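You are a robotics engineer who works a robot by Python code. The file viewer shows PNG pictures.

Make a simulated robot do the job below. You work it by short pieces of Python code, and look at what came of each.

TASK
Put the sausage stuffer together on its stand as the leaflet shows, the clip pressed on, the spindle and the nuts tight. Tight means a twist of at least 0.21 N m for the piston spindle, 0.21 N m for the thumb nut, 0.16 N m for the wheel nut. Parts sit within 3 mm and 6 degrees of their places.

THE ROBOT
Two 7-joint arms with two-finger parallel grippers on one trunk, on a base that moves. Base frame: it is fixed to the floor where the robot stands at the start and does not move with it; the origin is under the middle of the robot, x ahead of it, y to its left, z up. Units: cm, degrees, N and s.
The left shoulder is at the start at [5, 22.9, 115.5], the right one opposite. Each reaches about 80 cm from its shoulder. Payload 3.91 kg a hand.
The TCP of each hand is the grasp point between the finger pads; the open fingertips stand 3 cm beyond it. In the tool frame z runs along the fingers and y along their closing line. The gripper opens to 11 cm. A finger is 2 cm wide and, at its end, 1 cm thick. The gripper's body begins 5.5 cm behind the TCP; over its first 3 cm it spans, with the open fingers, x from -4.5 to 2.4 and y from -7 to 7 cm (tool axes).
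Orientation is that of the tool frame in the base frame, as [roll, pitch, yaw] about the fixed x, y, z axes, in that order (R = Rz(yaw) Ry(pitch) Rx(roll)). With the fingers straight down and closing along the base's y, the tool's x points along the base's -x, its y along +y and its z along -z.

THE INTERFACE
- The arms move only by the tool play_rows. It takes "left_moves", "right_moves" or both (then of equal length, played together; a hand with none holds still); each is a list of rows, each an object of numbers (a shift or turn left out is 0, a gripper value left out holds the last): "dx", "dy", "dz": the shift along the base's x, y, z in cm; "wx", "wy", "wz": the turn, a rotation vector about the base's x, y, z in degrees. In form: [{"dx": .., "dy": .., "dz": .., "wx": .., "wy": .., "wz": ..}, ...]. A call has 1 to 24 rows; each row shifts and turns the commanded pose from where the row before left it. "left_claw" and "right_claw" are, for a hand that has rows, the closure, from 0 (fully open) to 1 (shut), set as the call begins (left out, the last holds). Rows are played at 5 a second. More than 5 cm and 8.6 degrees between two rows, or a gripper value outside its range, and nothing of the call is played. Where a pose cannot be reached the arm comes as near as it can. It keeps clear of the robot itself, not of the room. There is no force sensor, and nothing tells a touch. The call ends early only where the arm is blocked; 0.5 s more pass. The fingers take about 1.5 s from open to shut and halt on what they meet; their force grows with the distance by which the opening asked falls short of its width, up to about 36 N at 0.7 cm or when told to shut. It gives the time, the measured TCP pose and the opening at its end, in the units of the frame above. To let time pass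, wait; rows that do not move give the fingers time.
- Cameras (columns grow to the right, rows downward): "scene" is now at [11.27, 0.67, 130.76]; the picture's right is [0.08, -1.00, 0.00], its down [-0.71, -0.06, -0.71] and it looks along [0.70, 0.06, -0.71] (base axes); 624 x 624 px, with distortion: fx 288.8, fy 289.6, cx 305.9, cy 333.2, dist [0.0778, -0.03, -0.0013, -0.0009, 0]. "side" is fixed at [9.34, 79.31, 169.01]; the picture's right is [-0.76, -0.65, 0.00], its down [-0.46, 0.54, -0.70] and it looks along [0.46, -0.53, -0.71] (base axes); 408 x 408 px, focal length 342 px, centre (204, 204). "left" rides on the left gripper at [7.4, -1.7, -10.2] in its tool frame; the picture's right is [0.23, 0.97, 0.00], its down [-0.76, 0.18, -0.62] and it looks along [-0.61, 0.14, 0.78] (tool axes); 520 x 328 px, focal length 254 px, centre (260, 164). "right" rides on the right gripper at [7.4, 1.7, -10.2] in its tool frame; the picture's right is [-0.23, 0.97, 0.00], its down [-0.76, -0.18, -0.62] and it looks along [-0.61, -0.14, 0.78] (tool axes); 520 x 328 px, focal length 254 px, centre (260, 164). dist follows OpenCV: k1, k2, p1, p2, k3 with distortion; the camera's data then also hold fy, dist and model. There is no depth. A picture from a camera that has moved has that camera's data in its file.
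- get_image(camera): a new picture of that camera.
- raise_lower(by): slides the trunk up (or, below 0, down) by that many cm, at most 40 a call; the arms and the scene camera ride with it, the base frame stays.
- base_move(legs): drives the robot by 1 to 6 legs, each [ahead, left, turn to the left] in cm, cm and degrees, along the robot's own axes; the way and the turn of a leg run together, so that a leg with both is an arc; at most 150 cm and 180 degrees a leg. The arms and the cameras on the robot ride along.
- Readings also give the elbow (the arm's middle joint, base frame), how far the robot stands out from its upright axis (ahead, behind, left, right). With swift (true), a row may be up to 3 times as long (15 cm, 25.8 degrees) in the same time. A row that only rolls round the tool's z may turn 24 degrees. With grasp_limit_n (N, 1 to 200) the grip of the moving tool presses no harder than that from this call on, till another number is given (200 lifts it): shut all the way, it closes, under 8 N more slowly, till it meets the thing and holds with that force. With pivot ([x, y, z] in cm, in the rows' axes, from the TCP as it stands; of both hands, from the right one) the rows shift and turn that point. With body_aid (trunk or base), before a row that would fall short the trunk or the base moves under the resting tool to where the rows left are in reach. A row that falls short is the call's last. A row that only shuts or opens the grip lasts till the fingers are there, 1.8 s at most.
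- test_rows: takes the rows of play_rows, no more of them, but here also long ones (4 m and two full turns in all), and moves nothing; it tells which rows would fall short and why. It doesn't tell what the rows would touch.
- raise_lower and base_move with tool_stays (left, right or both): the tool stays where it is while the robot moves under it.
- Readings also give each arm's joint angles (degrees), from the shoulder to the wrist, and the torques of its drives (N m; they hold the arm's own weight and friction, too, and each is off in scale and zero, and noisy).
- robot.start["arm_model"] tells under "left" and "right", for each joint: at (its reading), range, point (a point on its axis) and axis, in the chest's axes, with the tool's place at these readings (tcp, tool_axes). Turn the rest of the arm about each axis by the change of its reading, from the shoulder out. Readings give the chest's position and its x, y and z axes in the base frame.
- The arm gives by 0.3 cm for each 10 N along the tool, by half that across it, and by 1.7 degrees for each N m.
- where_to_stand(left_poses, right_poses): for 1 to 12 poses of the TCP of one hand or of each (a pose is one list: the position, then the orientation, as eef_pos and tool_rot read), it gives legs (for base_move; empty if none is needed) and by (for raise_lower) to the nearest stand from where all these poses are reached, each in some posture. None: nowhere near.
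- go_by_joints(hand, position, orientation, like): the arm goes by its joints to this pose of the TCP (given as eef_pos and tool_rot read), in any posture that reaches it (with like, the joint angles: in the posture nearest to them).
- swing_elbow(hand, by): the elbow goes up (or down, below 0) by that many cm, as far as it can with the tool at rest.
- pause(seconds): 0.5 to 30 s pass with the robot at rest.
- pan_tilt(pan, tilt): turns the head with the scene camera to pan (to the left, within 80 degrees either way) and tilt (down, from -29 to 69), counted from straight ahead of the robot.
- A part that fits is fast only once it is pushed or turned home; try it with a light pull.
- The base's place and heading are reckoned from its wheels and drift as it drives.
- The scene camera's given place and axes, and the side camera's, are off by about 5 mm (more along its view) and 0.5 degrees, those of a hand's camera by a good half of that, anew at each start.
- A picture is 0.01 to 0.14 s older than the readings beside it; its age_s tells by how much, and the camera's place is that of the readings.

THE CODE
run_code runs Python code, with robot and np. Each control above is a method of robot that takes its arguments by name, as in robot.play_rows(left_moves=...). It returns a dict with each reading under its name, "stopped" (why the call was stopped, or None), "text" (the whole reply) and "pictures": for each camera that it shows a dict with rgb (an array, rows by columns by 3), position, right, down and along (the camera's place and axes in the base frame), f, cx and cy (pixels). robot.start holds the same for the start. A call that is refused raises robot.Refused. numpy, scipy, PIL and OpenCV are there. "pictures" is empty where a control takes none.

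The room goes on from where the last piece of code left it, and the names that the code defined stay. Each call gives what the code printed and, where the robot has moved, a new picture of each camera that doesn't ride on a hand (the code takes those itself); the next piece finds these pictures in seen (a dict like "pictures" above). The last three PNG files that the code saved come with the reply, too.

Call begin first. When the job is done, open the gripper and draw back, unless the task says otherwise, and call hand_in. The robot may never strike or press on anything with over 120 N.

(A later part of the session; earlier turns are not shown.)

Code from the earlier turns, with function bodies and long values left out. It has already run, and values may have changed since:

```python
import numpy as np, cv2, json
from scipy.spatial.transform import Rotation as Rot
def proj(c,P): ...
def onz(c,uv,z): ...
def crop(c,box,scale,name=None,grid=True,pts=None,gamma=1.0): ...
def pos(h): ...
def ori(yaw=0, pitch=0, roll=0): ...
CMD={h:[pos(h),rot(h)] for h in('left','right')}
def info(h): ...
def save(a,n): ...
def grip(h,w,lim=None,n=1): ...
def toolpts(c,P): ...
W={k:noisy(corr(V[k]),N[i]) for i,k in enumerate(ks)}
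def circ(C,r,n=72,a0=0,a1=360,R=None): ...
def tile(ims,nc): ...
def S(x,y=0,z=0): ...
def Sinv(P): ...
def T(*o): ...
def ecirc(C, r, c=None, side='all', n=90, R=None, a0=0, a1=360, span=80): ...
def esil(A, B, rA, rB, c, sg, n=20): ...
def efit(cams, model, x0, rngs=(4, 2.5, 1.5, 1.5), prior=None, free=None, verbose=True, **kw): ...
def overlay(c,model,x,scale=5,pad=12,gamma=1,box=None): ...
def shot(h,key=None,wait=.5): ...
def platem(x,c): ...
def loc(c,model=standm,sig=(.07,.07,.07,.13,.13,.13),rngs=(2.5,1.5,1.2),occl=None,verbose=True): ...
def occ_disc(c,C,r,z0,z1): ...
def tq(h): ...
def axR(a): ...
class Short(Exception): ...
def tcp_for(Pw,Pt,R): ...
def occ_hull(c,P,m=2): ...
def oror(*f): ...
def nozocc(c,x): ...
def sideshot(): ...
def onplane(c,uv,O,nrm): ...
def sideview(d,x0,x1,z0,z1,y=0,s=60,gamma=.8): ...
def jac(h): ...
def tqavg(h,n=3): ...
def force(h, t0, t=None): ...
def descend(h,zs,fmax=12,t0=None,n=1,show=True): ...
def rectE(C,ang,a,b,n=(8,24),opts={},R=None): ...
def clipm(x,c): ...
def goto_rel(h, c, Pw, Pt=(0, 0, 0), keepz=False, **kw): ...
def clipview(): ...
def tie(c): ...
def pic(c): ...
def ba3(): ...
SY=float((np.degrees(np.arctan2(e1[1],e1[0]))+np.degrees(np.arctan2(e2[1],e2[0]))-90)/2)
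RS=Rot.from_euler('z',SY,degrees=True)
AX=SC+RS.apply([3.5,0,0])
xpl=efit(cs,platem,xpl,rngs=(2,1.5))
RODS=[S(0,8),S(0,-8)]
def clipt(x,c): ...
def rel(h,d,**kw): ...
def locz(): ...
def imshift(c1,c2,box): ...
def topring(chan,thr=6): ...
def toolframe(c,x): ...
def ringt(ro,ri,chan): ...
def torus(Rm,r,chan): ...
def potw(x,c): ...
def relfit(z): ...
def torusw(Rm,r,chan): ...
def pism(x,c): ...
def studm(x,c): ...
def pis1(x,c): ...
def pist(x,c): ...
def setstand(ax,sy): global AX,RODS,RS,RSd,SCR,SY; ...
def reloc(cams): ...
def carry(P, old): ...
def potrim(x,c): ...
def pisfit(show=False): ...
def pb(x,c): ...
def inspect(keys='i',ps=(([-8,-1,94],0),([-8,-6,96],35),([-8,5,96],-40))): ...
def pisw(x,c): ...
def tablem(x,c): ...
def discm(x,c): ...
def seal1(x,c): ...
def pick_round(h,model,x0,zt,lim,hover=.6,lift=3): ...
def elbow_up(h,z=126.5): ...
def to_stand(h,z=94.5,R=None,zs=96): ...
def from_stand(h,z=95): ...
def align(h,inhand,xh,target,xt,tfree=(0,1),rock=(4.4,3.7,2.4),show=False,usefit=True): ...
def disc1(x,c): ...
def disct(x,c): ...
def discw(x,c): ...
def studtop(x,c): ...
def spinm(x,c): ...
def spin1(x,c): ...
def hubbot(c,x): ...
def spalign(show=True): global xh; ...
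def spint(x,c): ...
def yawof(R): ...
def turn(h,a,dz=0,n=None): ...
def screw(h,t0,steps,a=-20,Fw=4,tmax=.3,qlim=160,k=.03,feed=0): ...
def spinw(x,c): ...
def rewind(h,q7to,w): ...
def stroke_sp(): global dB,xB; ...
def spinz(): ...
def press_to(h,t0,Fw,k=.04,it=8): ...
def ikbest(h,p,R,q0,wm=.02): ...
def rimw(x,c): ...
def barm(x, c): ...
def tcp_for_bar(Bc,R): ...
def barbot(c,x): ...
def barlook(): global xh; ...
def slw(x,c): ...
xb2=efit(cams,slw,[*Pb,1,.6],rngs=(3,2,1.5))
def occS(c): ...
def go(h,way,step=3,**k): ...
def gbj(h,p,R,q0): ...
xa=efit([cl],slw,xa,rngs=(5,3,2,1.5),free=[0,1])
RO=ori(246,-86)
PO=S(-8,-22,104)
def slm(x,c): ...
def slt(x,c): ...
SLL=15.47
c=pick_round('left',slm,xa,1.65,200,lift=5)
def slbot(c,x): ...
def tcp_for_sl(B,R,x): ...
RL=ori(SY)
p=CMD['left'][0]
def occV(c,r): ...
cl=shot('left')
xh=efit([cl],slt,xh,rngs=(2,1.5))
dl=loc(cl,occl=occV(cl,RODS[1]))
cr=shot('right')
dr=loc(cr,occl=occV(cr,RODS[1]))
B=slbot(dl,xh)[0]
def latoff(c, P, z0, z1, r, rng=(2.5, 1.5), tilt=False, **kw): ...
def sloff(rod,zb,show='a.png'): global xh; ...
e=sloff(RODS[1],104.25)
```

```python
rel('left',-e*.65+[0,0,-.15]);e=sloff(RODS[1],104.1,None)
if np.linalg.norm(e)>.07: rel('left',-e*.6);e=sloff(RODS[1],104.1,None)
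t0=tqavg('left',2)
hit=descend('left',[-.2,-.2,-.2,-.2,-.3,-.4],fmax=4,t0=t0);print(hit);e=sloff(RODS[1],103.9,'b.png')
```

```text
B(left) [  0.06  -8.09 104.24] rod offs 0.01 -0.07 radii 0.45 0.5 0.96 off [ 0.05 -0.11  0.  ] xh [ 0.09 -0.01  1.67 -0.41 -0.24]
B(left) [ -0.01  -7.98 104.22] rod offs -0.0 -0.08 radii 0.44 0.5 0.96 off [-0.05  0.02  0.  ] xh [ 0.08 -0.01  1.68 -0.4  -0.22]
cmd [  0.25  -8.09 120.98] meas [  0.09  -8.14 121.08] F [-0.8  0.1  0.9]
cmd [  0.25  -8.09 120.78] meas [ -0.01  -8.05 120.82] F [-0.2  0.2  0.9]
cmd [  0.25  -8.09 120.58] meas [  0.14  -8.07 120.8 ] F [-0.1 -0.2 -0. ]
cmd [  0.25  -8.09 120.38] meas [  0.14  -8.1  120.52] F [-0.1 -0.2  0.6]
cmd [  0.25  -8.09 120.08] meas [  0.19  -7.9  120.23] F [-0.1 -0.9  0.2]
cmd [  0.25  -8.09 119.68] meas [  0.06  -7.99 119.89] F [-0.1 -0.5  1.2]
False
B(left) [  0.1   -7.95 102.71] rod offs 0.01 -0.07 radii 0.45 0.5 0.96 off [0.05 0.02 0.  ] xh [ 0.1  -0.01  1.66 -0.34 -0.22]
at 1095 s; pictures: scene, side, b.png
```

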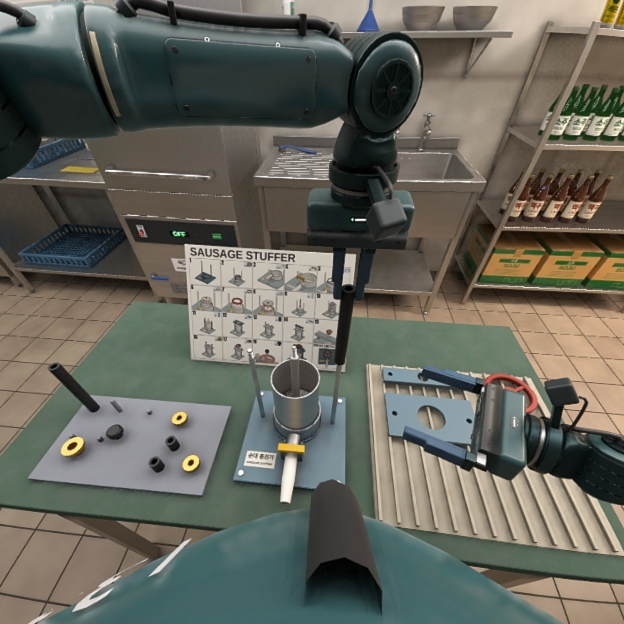

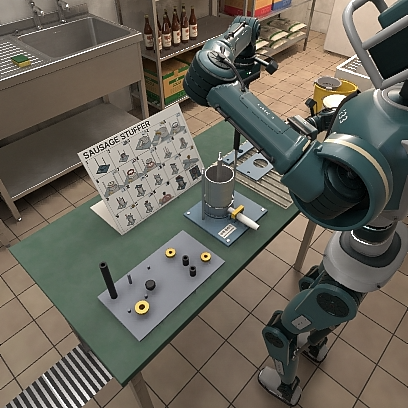

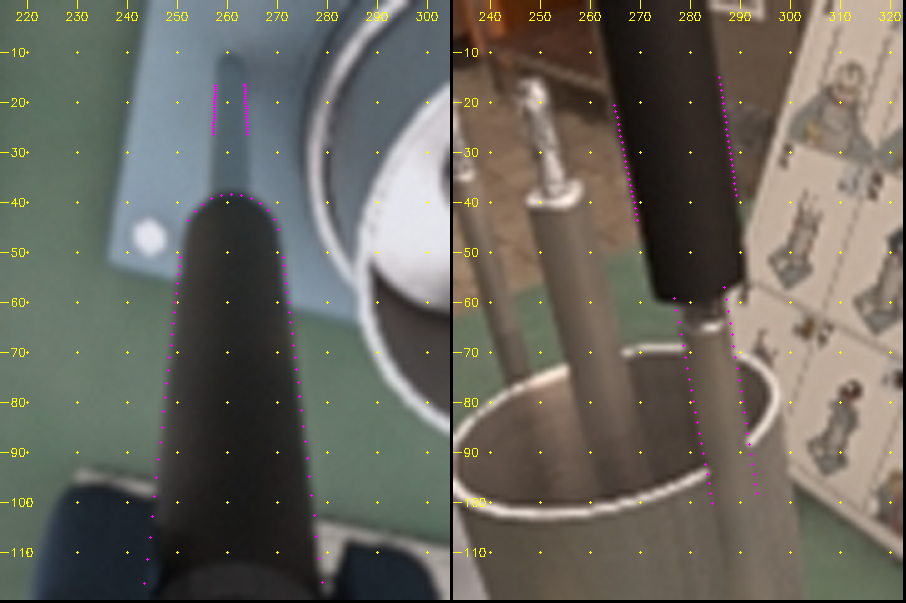

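```python
def slide(h,zend,step=2.,fj=5):
    t=tq(h)
    while CMD[h][0][2]>zend+.01:
        rel(h,[0,0,-min(step,CMD[h][0][2]-zend)],step=1);F=force(h,t);t=tq(h)
        print(Sinv(pos(h)),np.round(F,1))
        if F[2]>fj: raise Short('drag')
slide('left',112)
cl=shot('left');xh=efit([cl],slt,xh,rngs=(2,1.5));dl=loc(cl,occl=occV(cl,RODS[1]));print(Sinv(toolpts(dl,xh[:3])))
rel('left',np.r_[(RODS[1]-toolpts(dl,xh[:3]))[:2]*.7,0])
slide('left',99.3)
cl=shot('left');dl=loc(cl,occl=occV(cl,RODS[1]));print(Sinv(toolpts(dl,xh[:3])));cr=shot('right',wait=0)
save(tile([crop(dl,(130,0,430,230),3),crop(cr,(150,0,400,280),2.5)],2),'a.png');info('left')
```

```text
[  0.12  -8.05 117.94] [-0.3  0.4  0.6]
[  0.03  -7.92 115.84] [ 0.2 -0.1  0.2]
[  0.04  -8.01 113.75] [-0.3  0.4  0.5]
[  0.05  -7.89 112.1 ] [ 0.8 -0.5 -2.3]
fit [0.092, -0.001, 1.659, -0.24, -0.103] n 80 med 0.19
loc [-0.01 -0.07  0.01  0.05  0.11 -0.06] n 66 scr 1 tcp [  0.18  -7.99 112.18]
[  0.08  -7.99 110.52]
[  0.01  -8.01 110.17] [0.1 0.2 0.5]
[ -0.01  -7.99 108.12] [ 0.1 -1.1 -0.5]
[  0.09  -8.04 106.17] [-0.1  1.3  0.5]
[  0.07  -8.13 104.14] [ 0.8 -1.8 -0.1]
[  0.07  -7.94 102.03] [-0.3  1.  -0.6]
[ 0.02 -8.01 99.96] [0.1 0.3 0.3]
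[ 0.14 -8.01 99.34] [ 0.2 -0.2  1. ]
loc [-0.02  0.05  0.03  0.08  0.01  0.  ] n 14 scr 0 tcp [ 0.21 -7.97 99.4 ]
[ 0.11 -7.97 97.74]
left [60.97  3.05 99.33] [-179.8   -0.1  177.8] w 1.89 q [97.7, 4.9, -115.1, 84.3, 101.0, -66.5, 73.4] tq [15.03, 0.98, 6.09, -1.01, -0.03, -0.12, -0.04]
at 1105 s; pictures: scene, side, a.png
```

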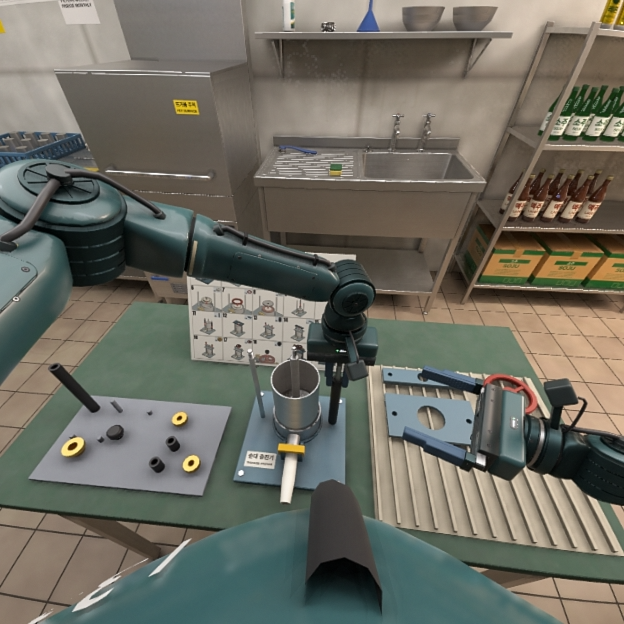

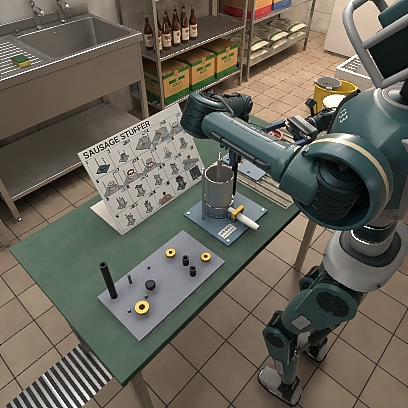

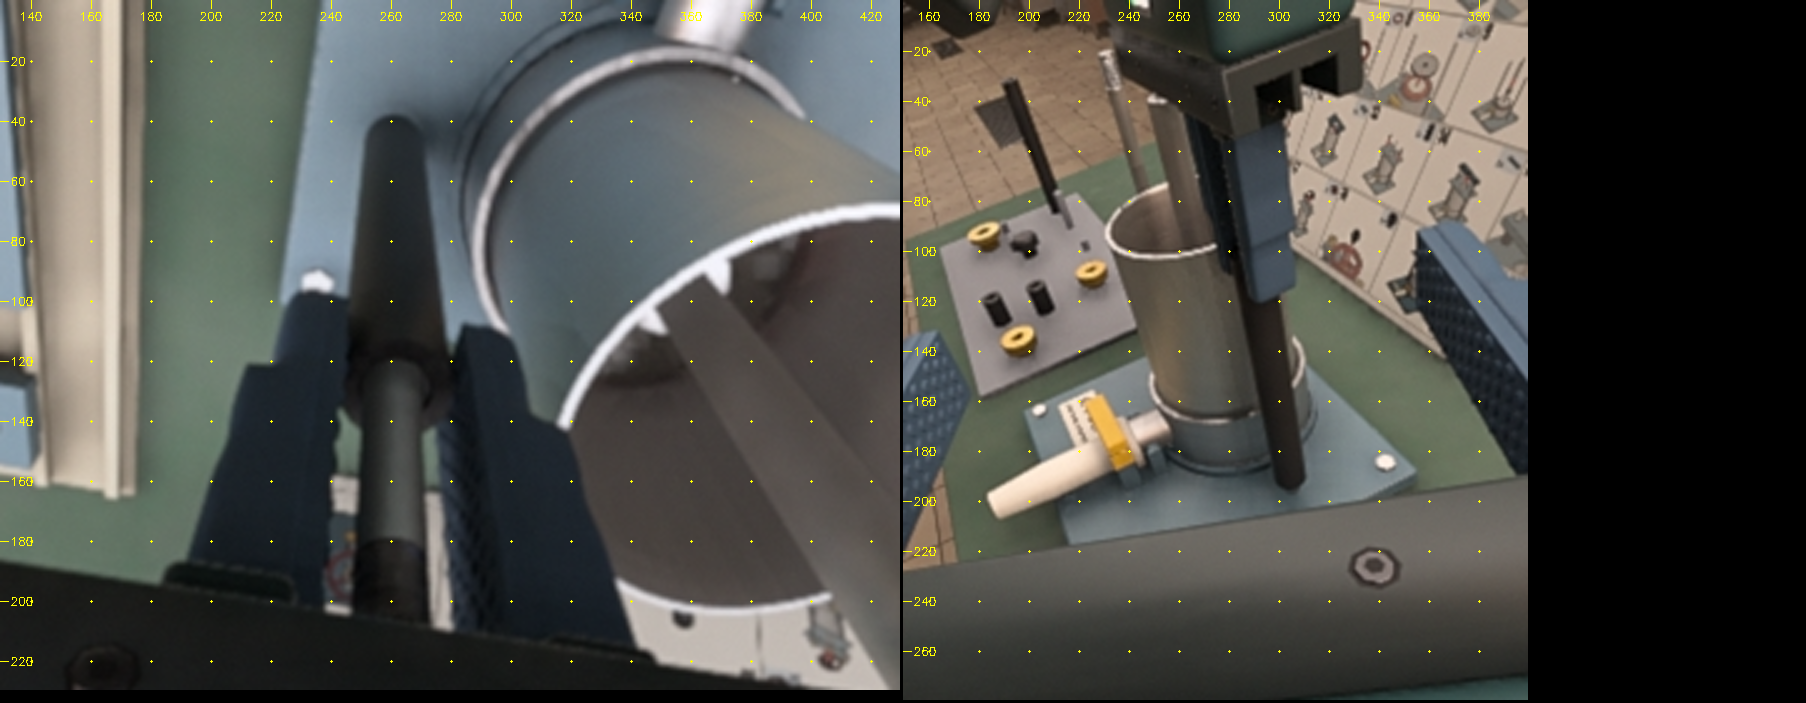

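```python
t0=tqavg('left',2)
hit=descend('left',[-.4,-.3,-.15,-.15,-.12,-.12],fmax=3.5,t0=t0);print(hit)
rel('left',[0,0,.1]);print(grip('left',2.8,n=3))
p=CMD['left'][0];go('left',[([p[0],p[1],110],RL)],step=2)
cl=shot('left');cr=shot('right',wait=0);dr=loc(cr,occl=occV(cr,RODS[1]))
def bartop(x,c): return [(*ecirc(x[:3],4.76),{'pol':-1}),(*ecirc(x[:3],4.5),{'pol':1})]
xbt=efit([dr],bartop,S(0,0,96.8),rngs=(3,2,1.5));print(Sinv(xbt))
save(tile([crop(cl,(130,0,430,230),3),crop(dr,(200,0,340,220),4,pts=proj(dr,np.vstack([circ(RODS[1]+[0,0,96.65],.98,20),circ(RODS[1]+[0,0,81.15],.98,20)])))],2),'b.png')
```

```text
cmd [ 0.19 -8.1  98.9 ] meas [ 0.11 -8.08 99.04] F [-0.2  0.2  1.4]
cmd [ 0.19 -8.1  98.6 ] meas [ 0.14 -7.92 98.62] F [-0.3  0.4  0.5]
cmd [ 0.19 -8.1  98.45] meas [ 0.01 -8.18 98.56] F [-0.4  0.5  0.7]
cmd [ 0.19 -8.1  98.3 ] meas [ 0.13 -8.03 98.44] F [-0.4  0.6  0.9]
cmd [ 0.19 -8.1  98.18] meas [ 0.03 -8.09 98.35] F [ 0.5 -0.4  0.9]
cmd [ 0.19 -8.1  98.06] meas [ 0.02 -8.09 98.35] F [-0.1  0.3  3.3]
False
2.78
loc [ 0.04  0.06  0.03  0.1  -0.07 -0.09] n 79 scr 1 tcp [ -8.01 -22.03 104.05]
fit [61.376, 11.325, 96.73] n 155 med 0.33
[ 0.2   0.28 96.73]
at 1112 s; pictures: scene, side, b.png
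```

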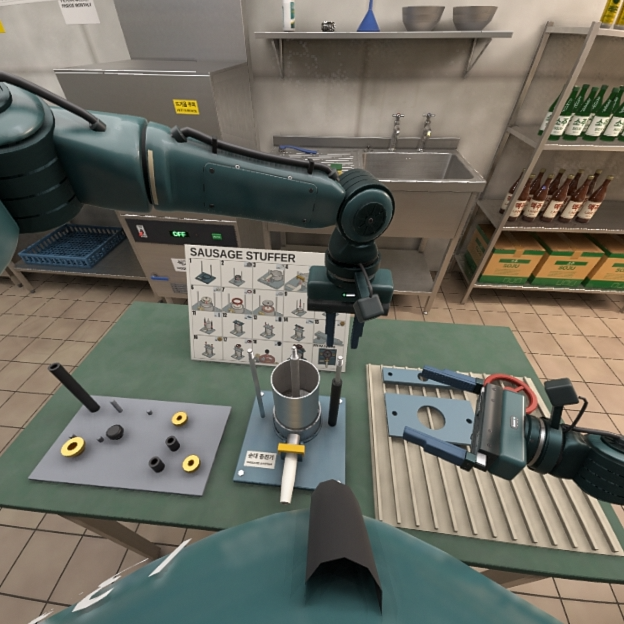

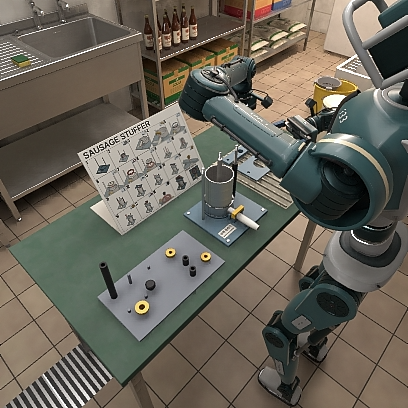

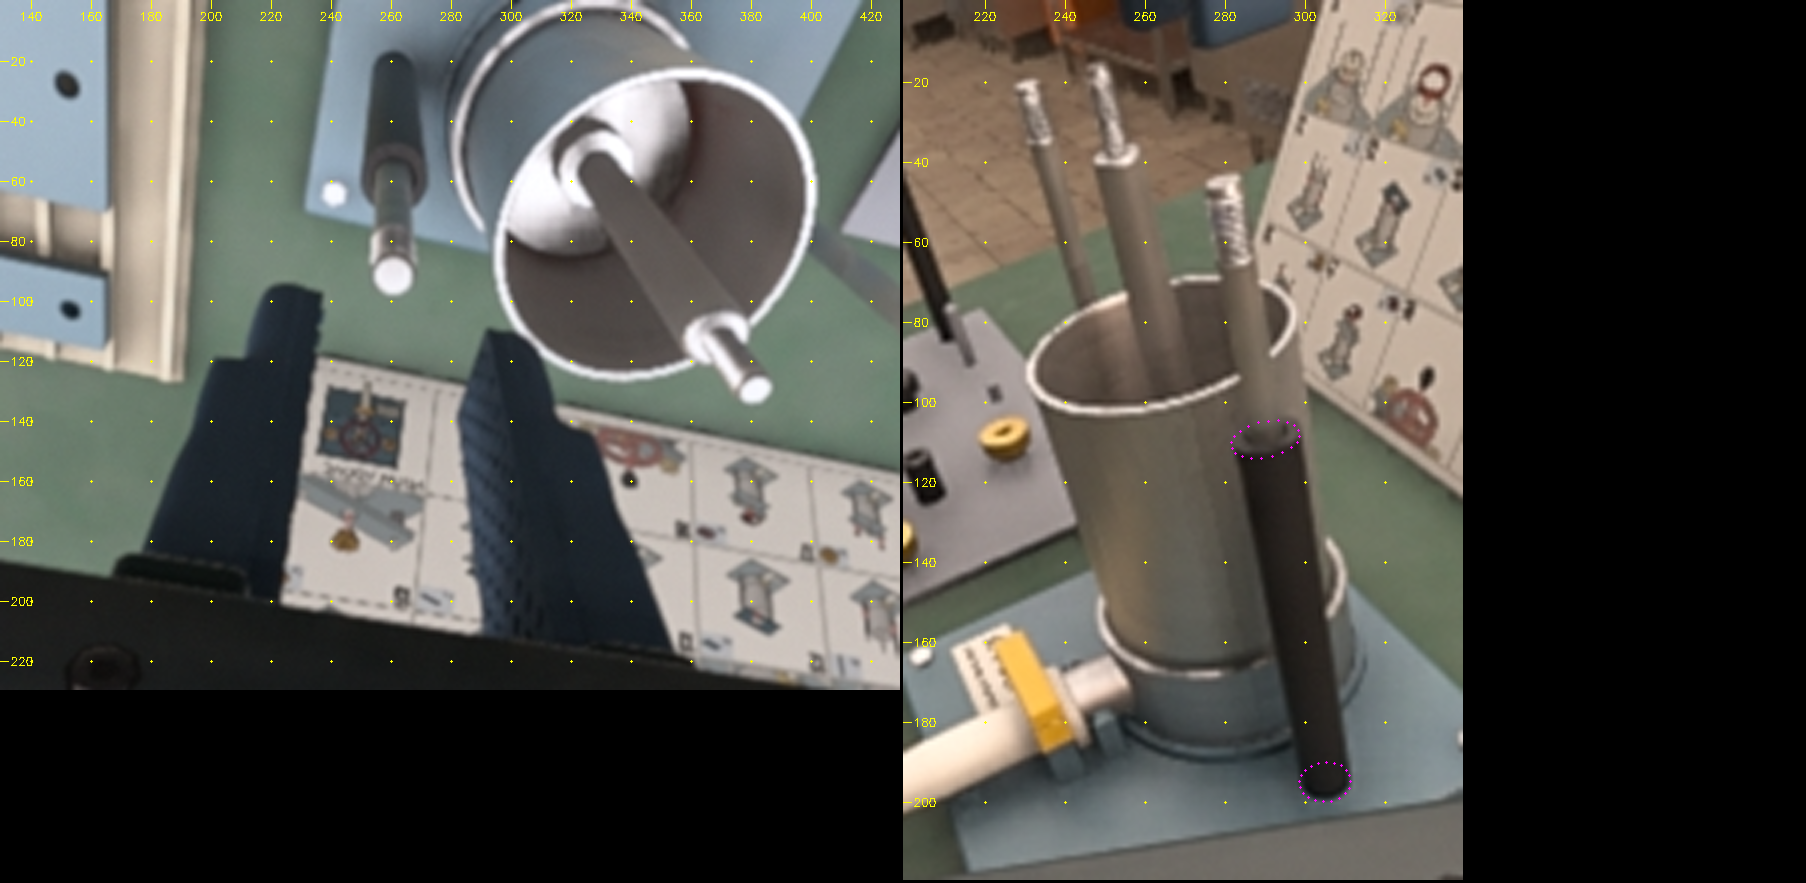

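```python
RODZS=[[82,101],[97.2,101.5]]
def standm(c):
    out=platem(xpl,c)
    for r,zz in zip(RODS,RODZS):
        if zz: out+=[esil(r+[0,0,zz[0]],r+[0,0,zz[1]],.475,.475,c,sg,int(min(30,(zz[1]-zz[0])*3))) for sg in(-1,1)]
    return out
loc.__defaults__=(standm,)+loc.__defaults__[1:]
go('left',[(S(-5,-6,112),RL),(S(-5,12,112),RL),([xb2[0],xb2[1]-8,112],ori(0)),([xb2[0],xb2[1],103],ori(0))],step=4);grip('left',4)
c=pick_round('left',slm,xb2,1.65,200,lift=8)
xh=efit([c],slt,[0,0,1.65,0,0],rngs=(3,2,1.5));info('left')
p=CMD['left'][0]
go('left',[([p[0],p[1],123],ori(0)),(S(-1,16,123),RL),(tcp_for_sl(S(0,8,104.8),RL,xh),RL)])
e=sloff(RODS[0],104.85)
```

```text
[ 0.   -0.09  7.12]
[ 0.01 -0.06  3.43]
[ 0.04 -0.11  1.56] [-0.15 -0.31  0.36]
w 1.86
fit [-0.023, 0.0, 1.586, 0.062, -0.118] n 87 med 0.17
left [ 61.28  57.94 105.78] [ 179.9    0.  -179.9] w 1.86 q [106.4, 74.3, -114.7, 79.5, 95.8, -82.1, 4.2] tq [9.91, -3.26, 6.54, -0.51, -0.02, -0.08, -0.03]
B(left) [ -0.13   8.19 104.84] rod offs -0.01 0.01 radii 0.48 0.48 1.2 off [0.21 0.27 0.  ] xh [-0.06  0.01  1.65  0.09 -0.01]
at 1133 s; pictures: scene, side, a.png
```

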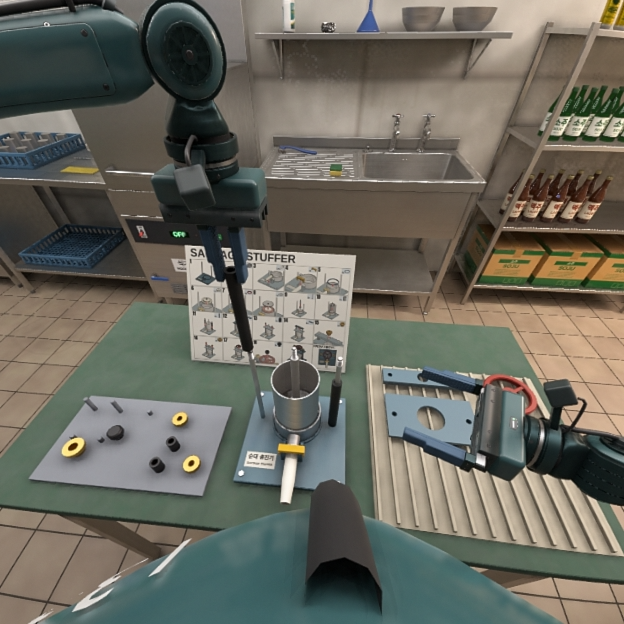

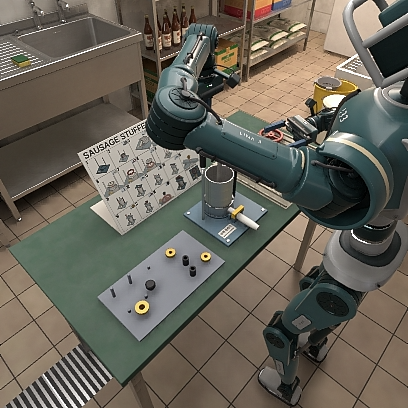

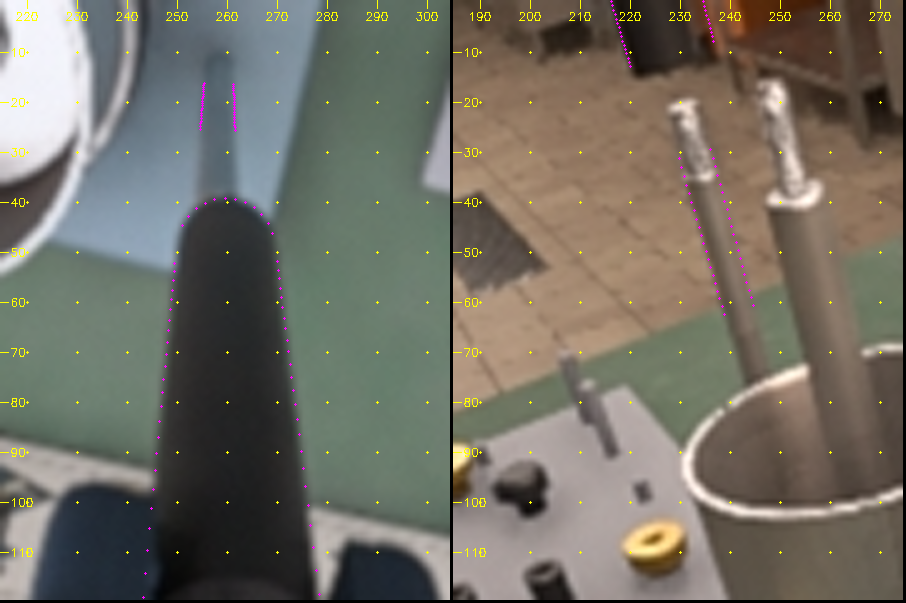

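```python
def sloff2(rod,zb,show='a.png'):
    global xh
    cl=shot('left');xh=efit([cl],slt,xh,rngs=(2,1.5),verbose=False);dl=loc(cl,occl=occV(cl,rod),verbose=False);B=slbot(dl,xh)[0]
    cr=shot('right',wait=0);dr=loc(cr,occl=occV(cr,rod),verbose=False)
    a1,r1,n1,m1=latoff(dl,rod,84,93,.475);a2,r2,n2,m2=latoff(dr,rod,97.5,103,.475)
    es=[esil(rod+[0,0,zb],rod+[0,0,zb+1.5],.96,.96,dr,sg,20) for sg in(-1,1)];sg=(-1,1)[int(np.argmin([proj(dr,e_[0]).mean(0)[0] for e_ in es]))]
    m=lambda x,c:[esil(rod+n2*x[0]+[0,0,zb+.1],rod+n2*x[0]+[0,0,zb+1.3],.96,.96,c,sg,20)]
    b2=efit([dr],m,[0.],rngs=(3,2,1.5),verbose=False)[0];m3=m([b2],dr)
    o1=(B-rod)@n1-a1;o2=b2-a2;e=np.linalg.solve(np.array([n1[:2],n2[:2]]),[o1,o2])
    print('B(left)',Sinv(B),'rod offs',round(a1,2),round(a2,2),'off',RS.inv().apply([*e,0]),'xh',np.round(xh,2))
    if show:
        u=proj(dr,rod+[0,0,103.75]);save(tile([overlay(dl,lambda x,c:m1+slt(xh,c),None,5,box=(215,0,305,120)),overlay(dr,lambda x,c:m2+m3,None,9,box=(u[0]-30,0,u[0]+30,66))],2),show)
    return np.r_[e,0]
rel('left',RS.apply([.12,-.12,-.55]));e=sloff2(RODS[0],104.3,None)
for i in range(2):
    if np.linalg.norm(e)>.06: rel('left',-e*.6);e=sloff2(RODS[0],104.3,'b.png')
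```

```text
B(left) [ -0.09   8.04 104.34] rod offs -0.02 0.04 off [0.02 0.08 0.  ] xh [-0.08  0.01  1.68  0.08  0.07]
B(left) [ -0.08   7.94 104.28] rod offs -0.01 0.02 off [-0.01 -0.03  0.  ] xh [-0.07  0.    1.66  0.06  0.02]
at 1135 s; pictures: scene, side, b.png
```

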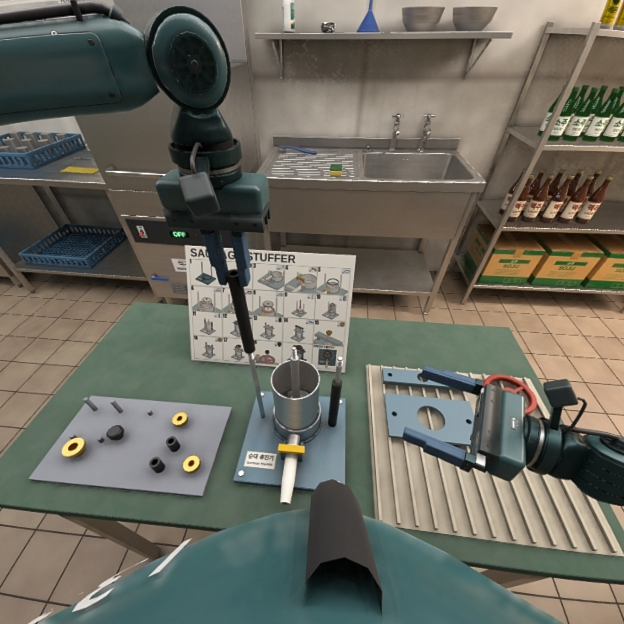

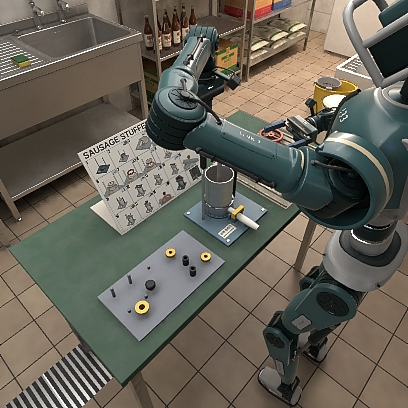

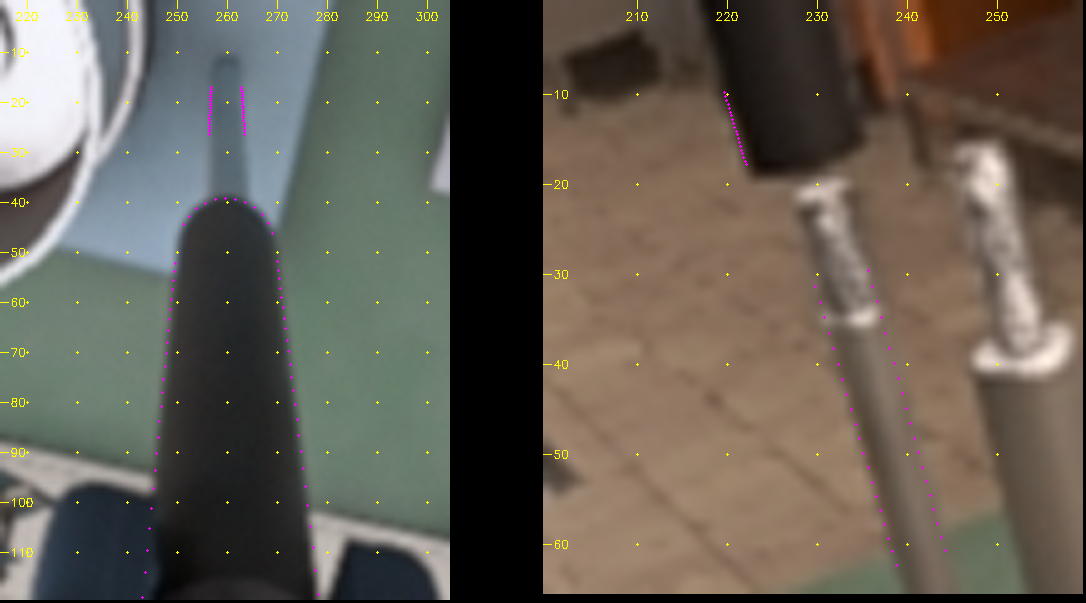

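```python
rel('left',RS.apply([.04,.02,-.2]));t0=tqavg('left',2)
hit=descend('left',[-.2,-.2,-.2,-.2,-.3,-.4],fmax=4,t0=t0);print(hit)
if not hit:
    slide('left',112)
    cl=shot('left');xh=efit([cl],slt,xh,rngs=(2,1.5));dl=loc(cl,occl=occV(cl,RODS[0]));print(Sinv(toolpts(dl,xh[:3])))
    rel('left',np.r_[(RODS[0]-toolpts(dl,xh[:3]))[:2]*.6,0])
    slide('left',99.3)
    t0=tqavg('left',2)
    hit=descend('left',[-.4,-.3,-.15,-.15,-.12,-.12],fmax=3,t0=t0);print(hit)
    rel('left',[0,0,.1]);print(grip('left',2.8,n=3))
    p=CMD['left'][0];go('left',[([p[0],p[1],111],RL)],step=2)
cl=shot('left');cr=shot('right',wait=0)
save(tile([crop(cl,(130,0,430,230),3),crop(cr,(200,0,340,220),4)],2),'a.png')
```

```text
cmd [  0.09   7.87 120.91] meas [  0.     8.01 120.91] F [-0.3  0.1  0.5]
cmd [  0.09   7.87 120.71] meas [  0.03   8.08 120.69] F [-0.1 -0.2  0.5]
cmd [  0.09   7.87 120.51] meas [  0.04   7.96 120.64] F [-0.   0.   0.5]
cmd [  0.09   7.87 120.31] meas [  0.05   7.94 120.49] F [-0.   0.   0.8]
cmd [  0.09   7.87 120.01] meas [ -0.03   7.97 120.21] F [-0.1  0.1  0.5]
cmd [  0.09   7.87 119.61] meas [ -0.1    7.87 119.74] F [-0.5 -0.1  0.2]
False
[ -0.     7.86 117.63] [0.8 0.  0.2]
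[ -0.01   7.83 115.67] [-0.   0.2 -0.4]
[ -0.15   7.91 113.6 ] [ 0.3  0.2 -0.4]
[ -0.09   7.97 111.95] [-0.6  0.2  0.7]
fit [-0.065, 0.005, 1.662, 0.037, 0.015] n 88 med 0.14
loc [-0.01 -0.02  0.01 -0.03 -0.01 -0.04] n 69 scr 0 tcp [ -0.04   7.97 111.98]
[  0.02   7.97 110.32]
[ -0.06   7.91 110.  ] [-0.1  0.3  1.4]
[ -0.1    7.87 108.02] [-0.1 -0.1 -0.7]
[ -0.02   8.09 106.19] [ 0.1 -0.   1.3]
[ -0.16   7.95 104.2 ] [-0.3  0.4  0.4]
[  0.01   7.95 102.06] [ 0.1  0.1 -0.7]
[  0.06   8.09 100.  ] [ 0.7 -1.1 -0.6]
[-0.07  7.81 99.3 ] [-0.2  0.6  0.1]
cmd [ 0.08  7.88 98.9 ] meas [-0.09  7.88 98.9 ] F [-0.5  0.2  1. ]
cmd [ 0.08  7.88 98.6 ] meas [-0.01  7.94 98.73] F [-0.4  0.1  0.9]
cmd [ 0.08  7.88 98.45] meas [-0.12  7.91 98.62] F [-0.5  0.1  0.7]
cmd [ 0.08  7.88 98.3 ] meas [-0.08  7.89 98.38] F [-0.6  0.1  1.4]
cmd [ 0.08  7.88 98.18] meas [-0.1   7.92 98.31] F [-0.4  0.2  1.4]
cmd [ 0.08  7.88 98.06] meas [-0.1   7.92 98.31] F [-0.7  0.4  3.8]
True
2.81
at 1158 s; pictures: scene, side, a.png
```

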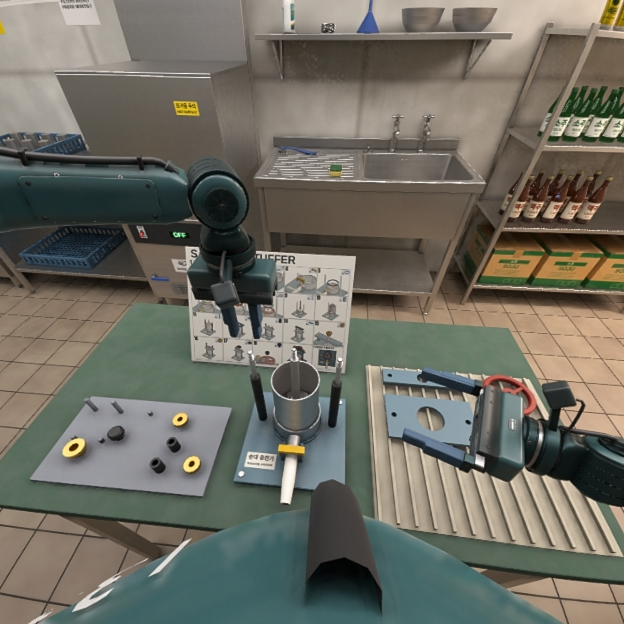

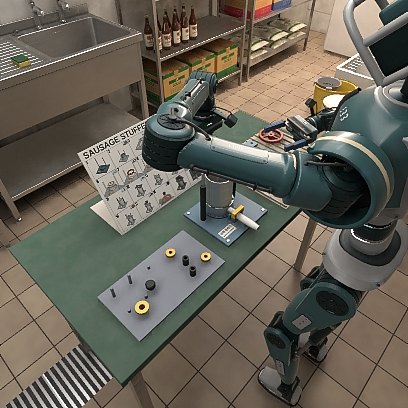

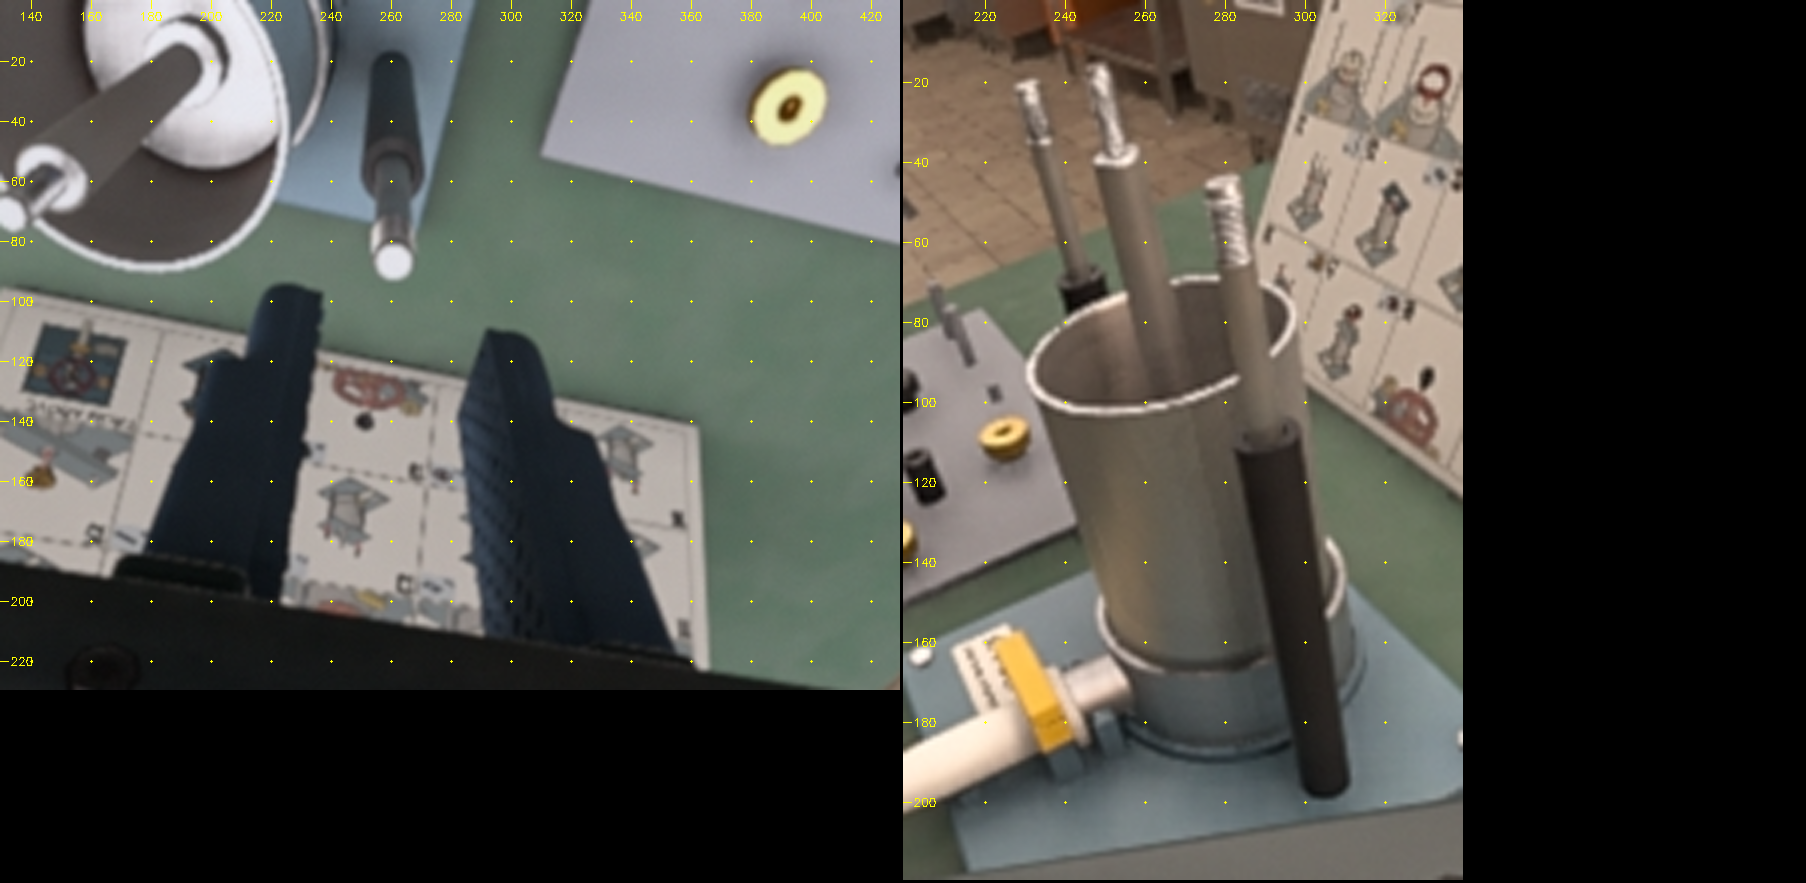

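```python
RODZS=[[97.2,101.5],[97.2,101.5]]
def occS(c): return oror(occ_disc(c,AX,5.3,81.5,86),occ_disc(c,AX,4.8,85,96.9),occ_disc(c,AX,.9,96,105.2),occ_disc(c,RODS[0],1.05,81.2,96.7),occ_disc(c,RODS[1],1.05,81.2,96.7))
grip('left',11)
ds=[]
for p,y in(((-5,0,112),0),((-3,4,112),-50)):
    go('left',[(S(*p),ori(SY+y))]);c=shot('left');ds.append(loc(c,occl=occS(c)))
xbt=efit(ds+[dr],bartop,S(0,0,96.75),rngs=(3,2,1.5));print('barrel top',Sinv(xbt))
for d in ds: print(Sinv(efit([d],bartop,xbt,rngs=(2,1.5),free=[0,1],verbose=False)))
go('left',[(S(-6,26,112),ori(0)),([50,42,108],ori(0))],step=4)
RQ=ori(255,-45)
go('right',[(S(0,-24,104),ori(255,-70)),([63,-21,96],RQ)]);shot('right','m0');info('right')
go('right',[([72,-22,93],ori(265,-45))]);shot('right','m1')
go('right',[([66,-34,91],ori(255,-70))]);shot('right','m2')
save(tile([crop(W[k],(0,0,520,328),1.5) for k in('m0','m1','m2')],2),'a.png')
```

```text
loc [ 0.06  0.09  0.05  0.03  0.01 -0.01] n 74 scr 1 tcp [ -5.03   0.21 112.12]
loc [-0.    0.02  0.1   0.06  0.17 -0.17] n 68 scr 2 tcp [ -2.99   4.27 112.11]
fit [61.292, 11.099, 96.809] n 482 med 0.28
barrel top [ 0.12  0.05 96.81]
[ 0.12  0.05 96.81]
[ 0.13  0.04 96.81]
right [ 63.01 -20.99  96.14] [179.9 -45.   74.9] w 11.0 q [45.6, 64.7, -62.0, 92.0, -65.7, 53.8, -69.1] tq [12.95, 8.05, 4.45, 2.37, 0.78, -0.31, 0.04]
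at 1173 s; pictures: scene, side, a.png
```

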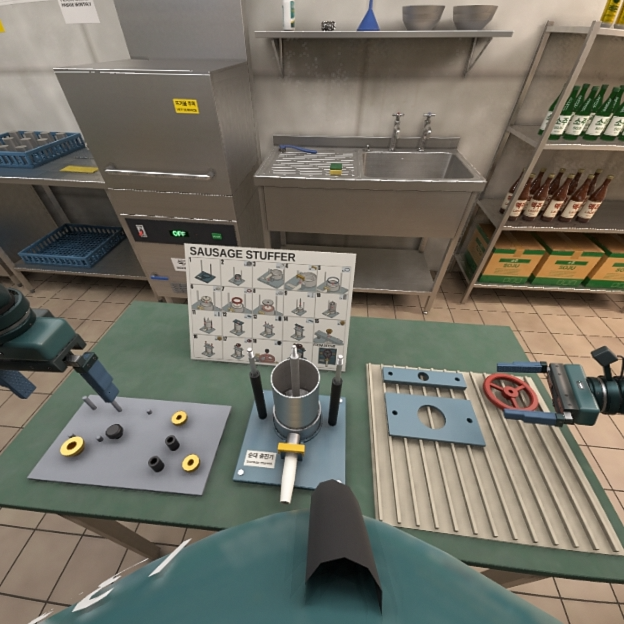

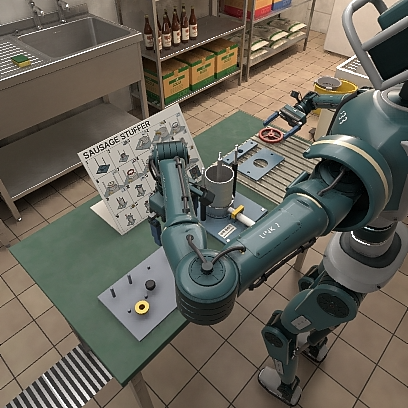

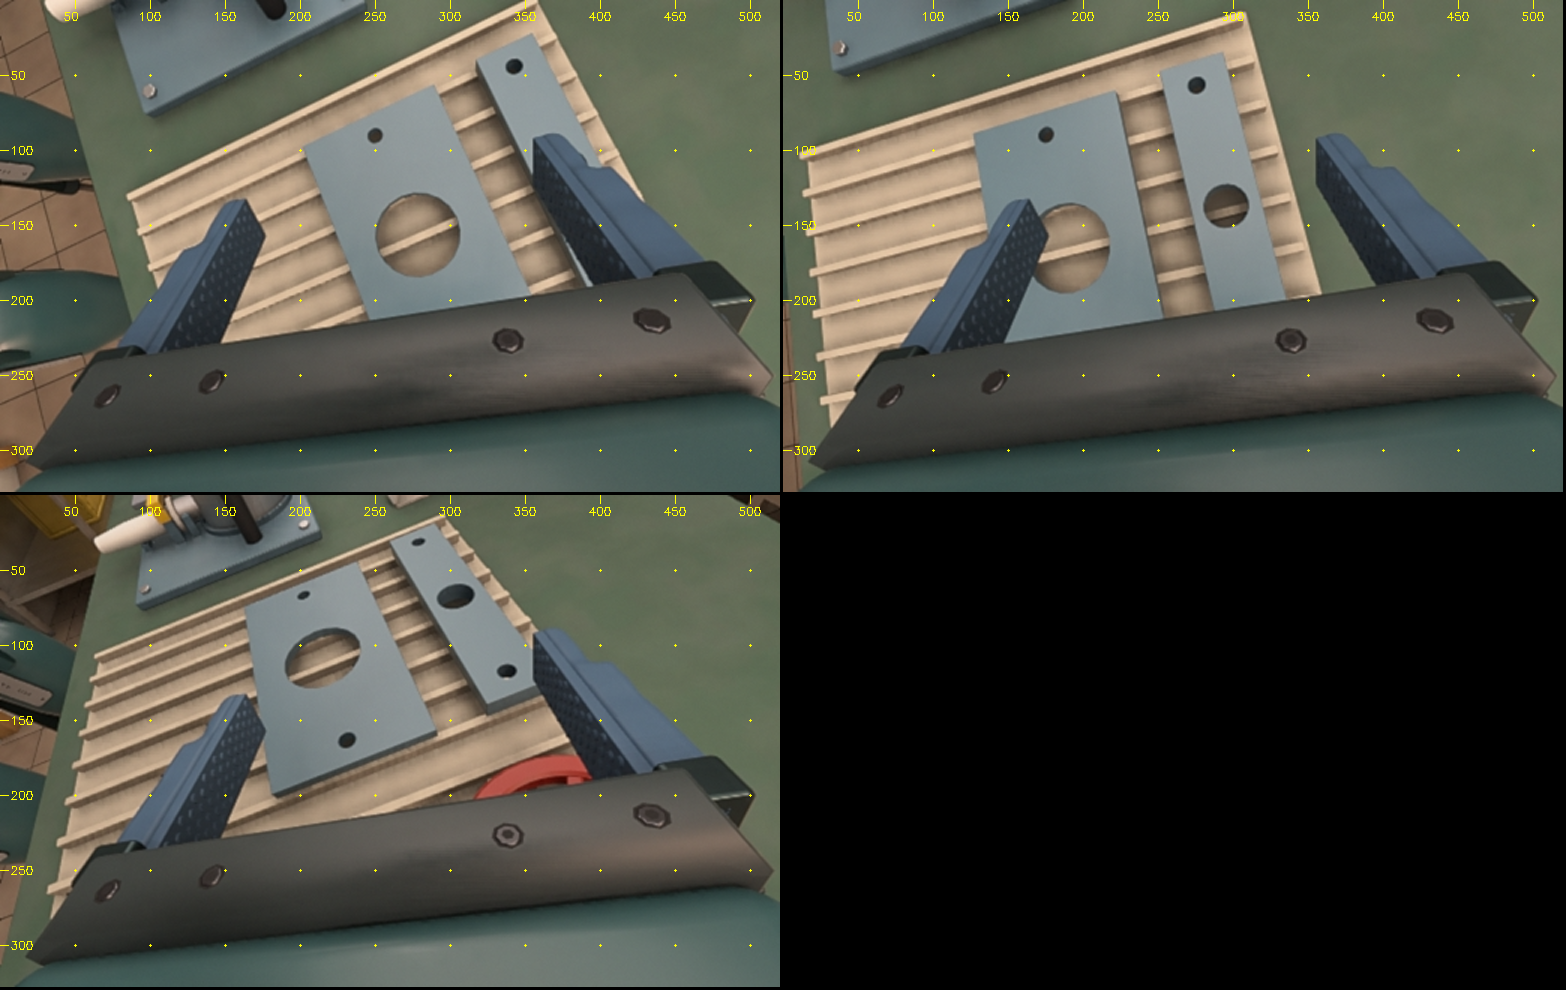

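```python
L1,e=T(('m0',(250,90)),('m1',(175.5,89.5)),('m2',(202,67)));print(L1,e)
K1,e=T(('m0',(343,44.5)),('m1',(276,57)),('m2',(279,31)));print(K1,e)
L2=onz(W['m2'],(231.5,163.5),L1[2]);K2=onz(W['m2'],(338,117.5),K1[2]);print(L2,K2,np.linalg.norm(L1-L2),np.linalg.norm(K1-K2))
def platew(x,c):
    # centre, yaw, half width, half length, big hole, small hole, pitch
    C=x[:3];Rr=Rot.from_euler('z',x[3],degrees=True)
    return rectE(C,x[3],x[4],x[5],n=(30,14))[:]+[ecirc(C,x[6],n=50)]+[ecirc(C+Rr.apply([0,sg*x[8],0]),x[7],n=20) for sg in(-1,1)]
cams=[W[k] for k in('m0','m1','m2')]
def ini(A,B,a,b,r):
    d=A-B;return [*(A+B)/2,np.degrees(np.arctan2(-d[0],d[1])),a,b,r,.58,8]
xl=efit(cams,platew,ini(L1,L2,5.5,10,3.2),rngs=(6,4,2.5,1.5));xk=efit(cams,platew,ini(K1,K2,2.1,10,1.5),rngs=(6,4,2.5,1.5))
save(tile([overlay(c,lambda x,c:platew(xl,c)+platew(xk,c),None,3.2,pad=5) for c in cams],2),'b.png')
```

```text
[ 63.87 -11.03  81.84] [0.7, 0.8, 0.8]
[ 74.61 -11.56  82.59] [0.8, 1.0, 0.6]
[ 63.27 -26.99  81.84] [ 74.   -27.49  82.59] 15.975119049256374 15.935547731262766
fit [63.565, -19.096, 82.026, -2.176, 5.375, 9.667, 2.984, 0.556, 7.959] n 401 med 0.31
fit [74.31, -19.377, 82.515, -2.061, 2.091, 9.692, 1.348, 0.549, 7.97] n 364 med 0.28
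at 1173 s; pictures: b.png
```

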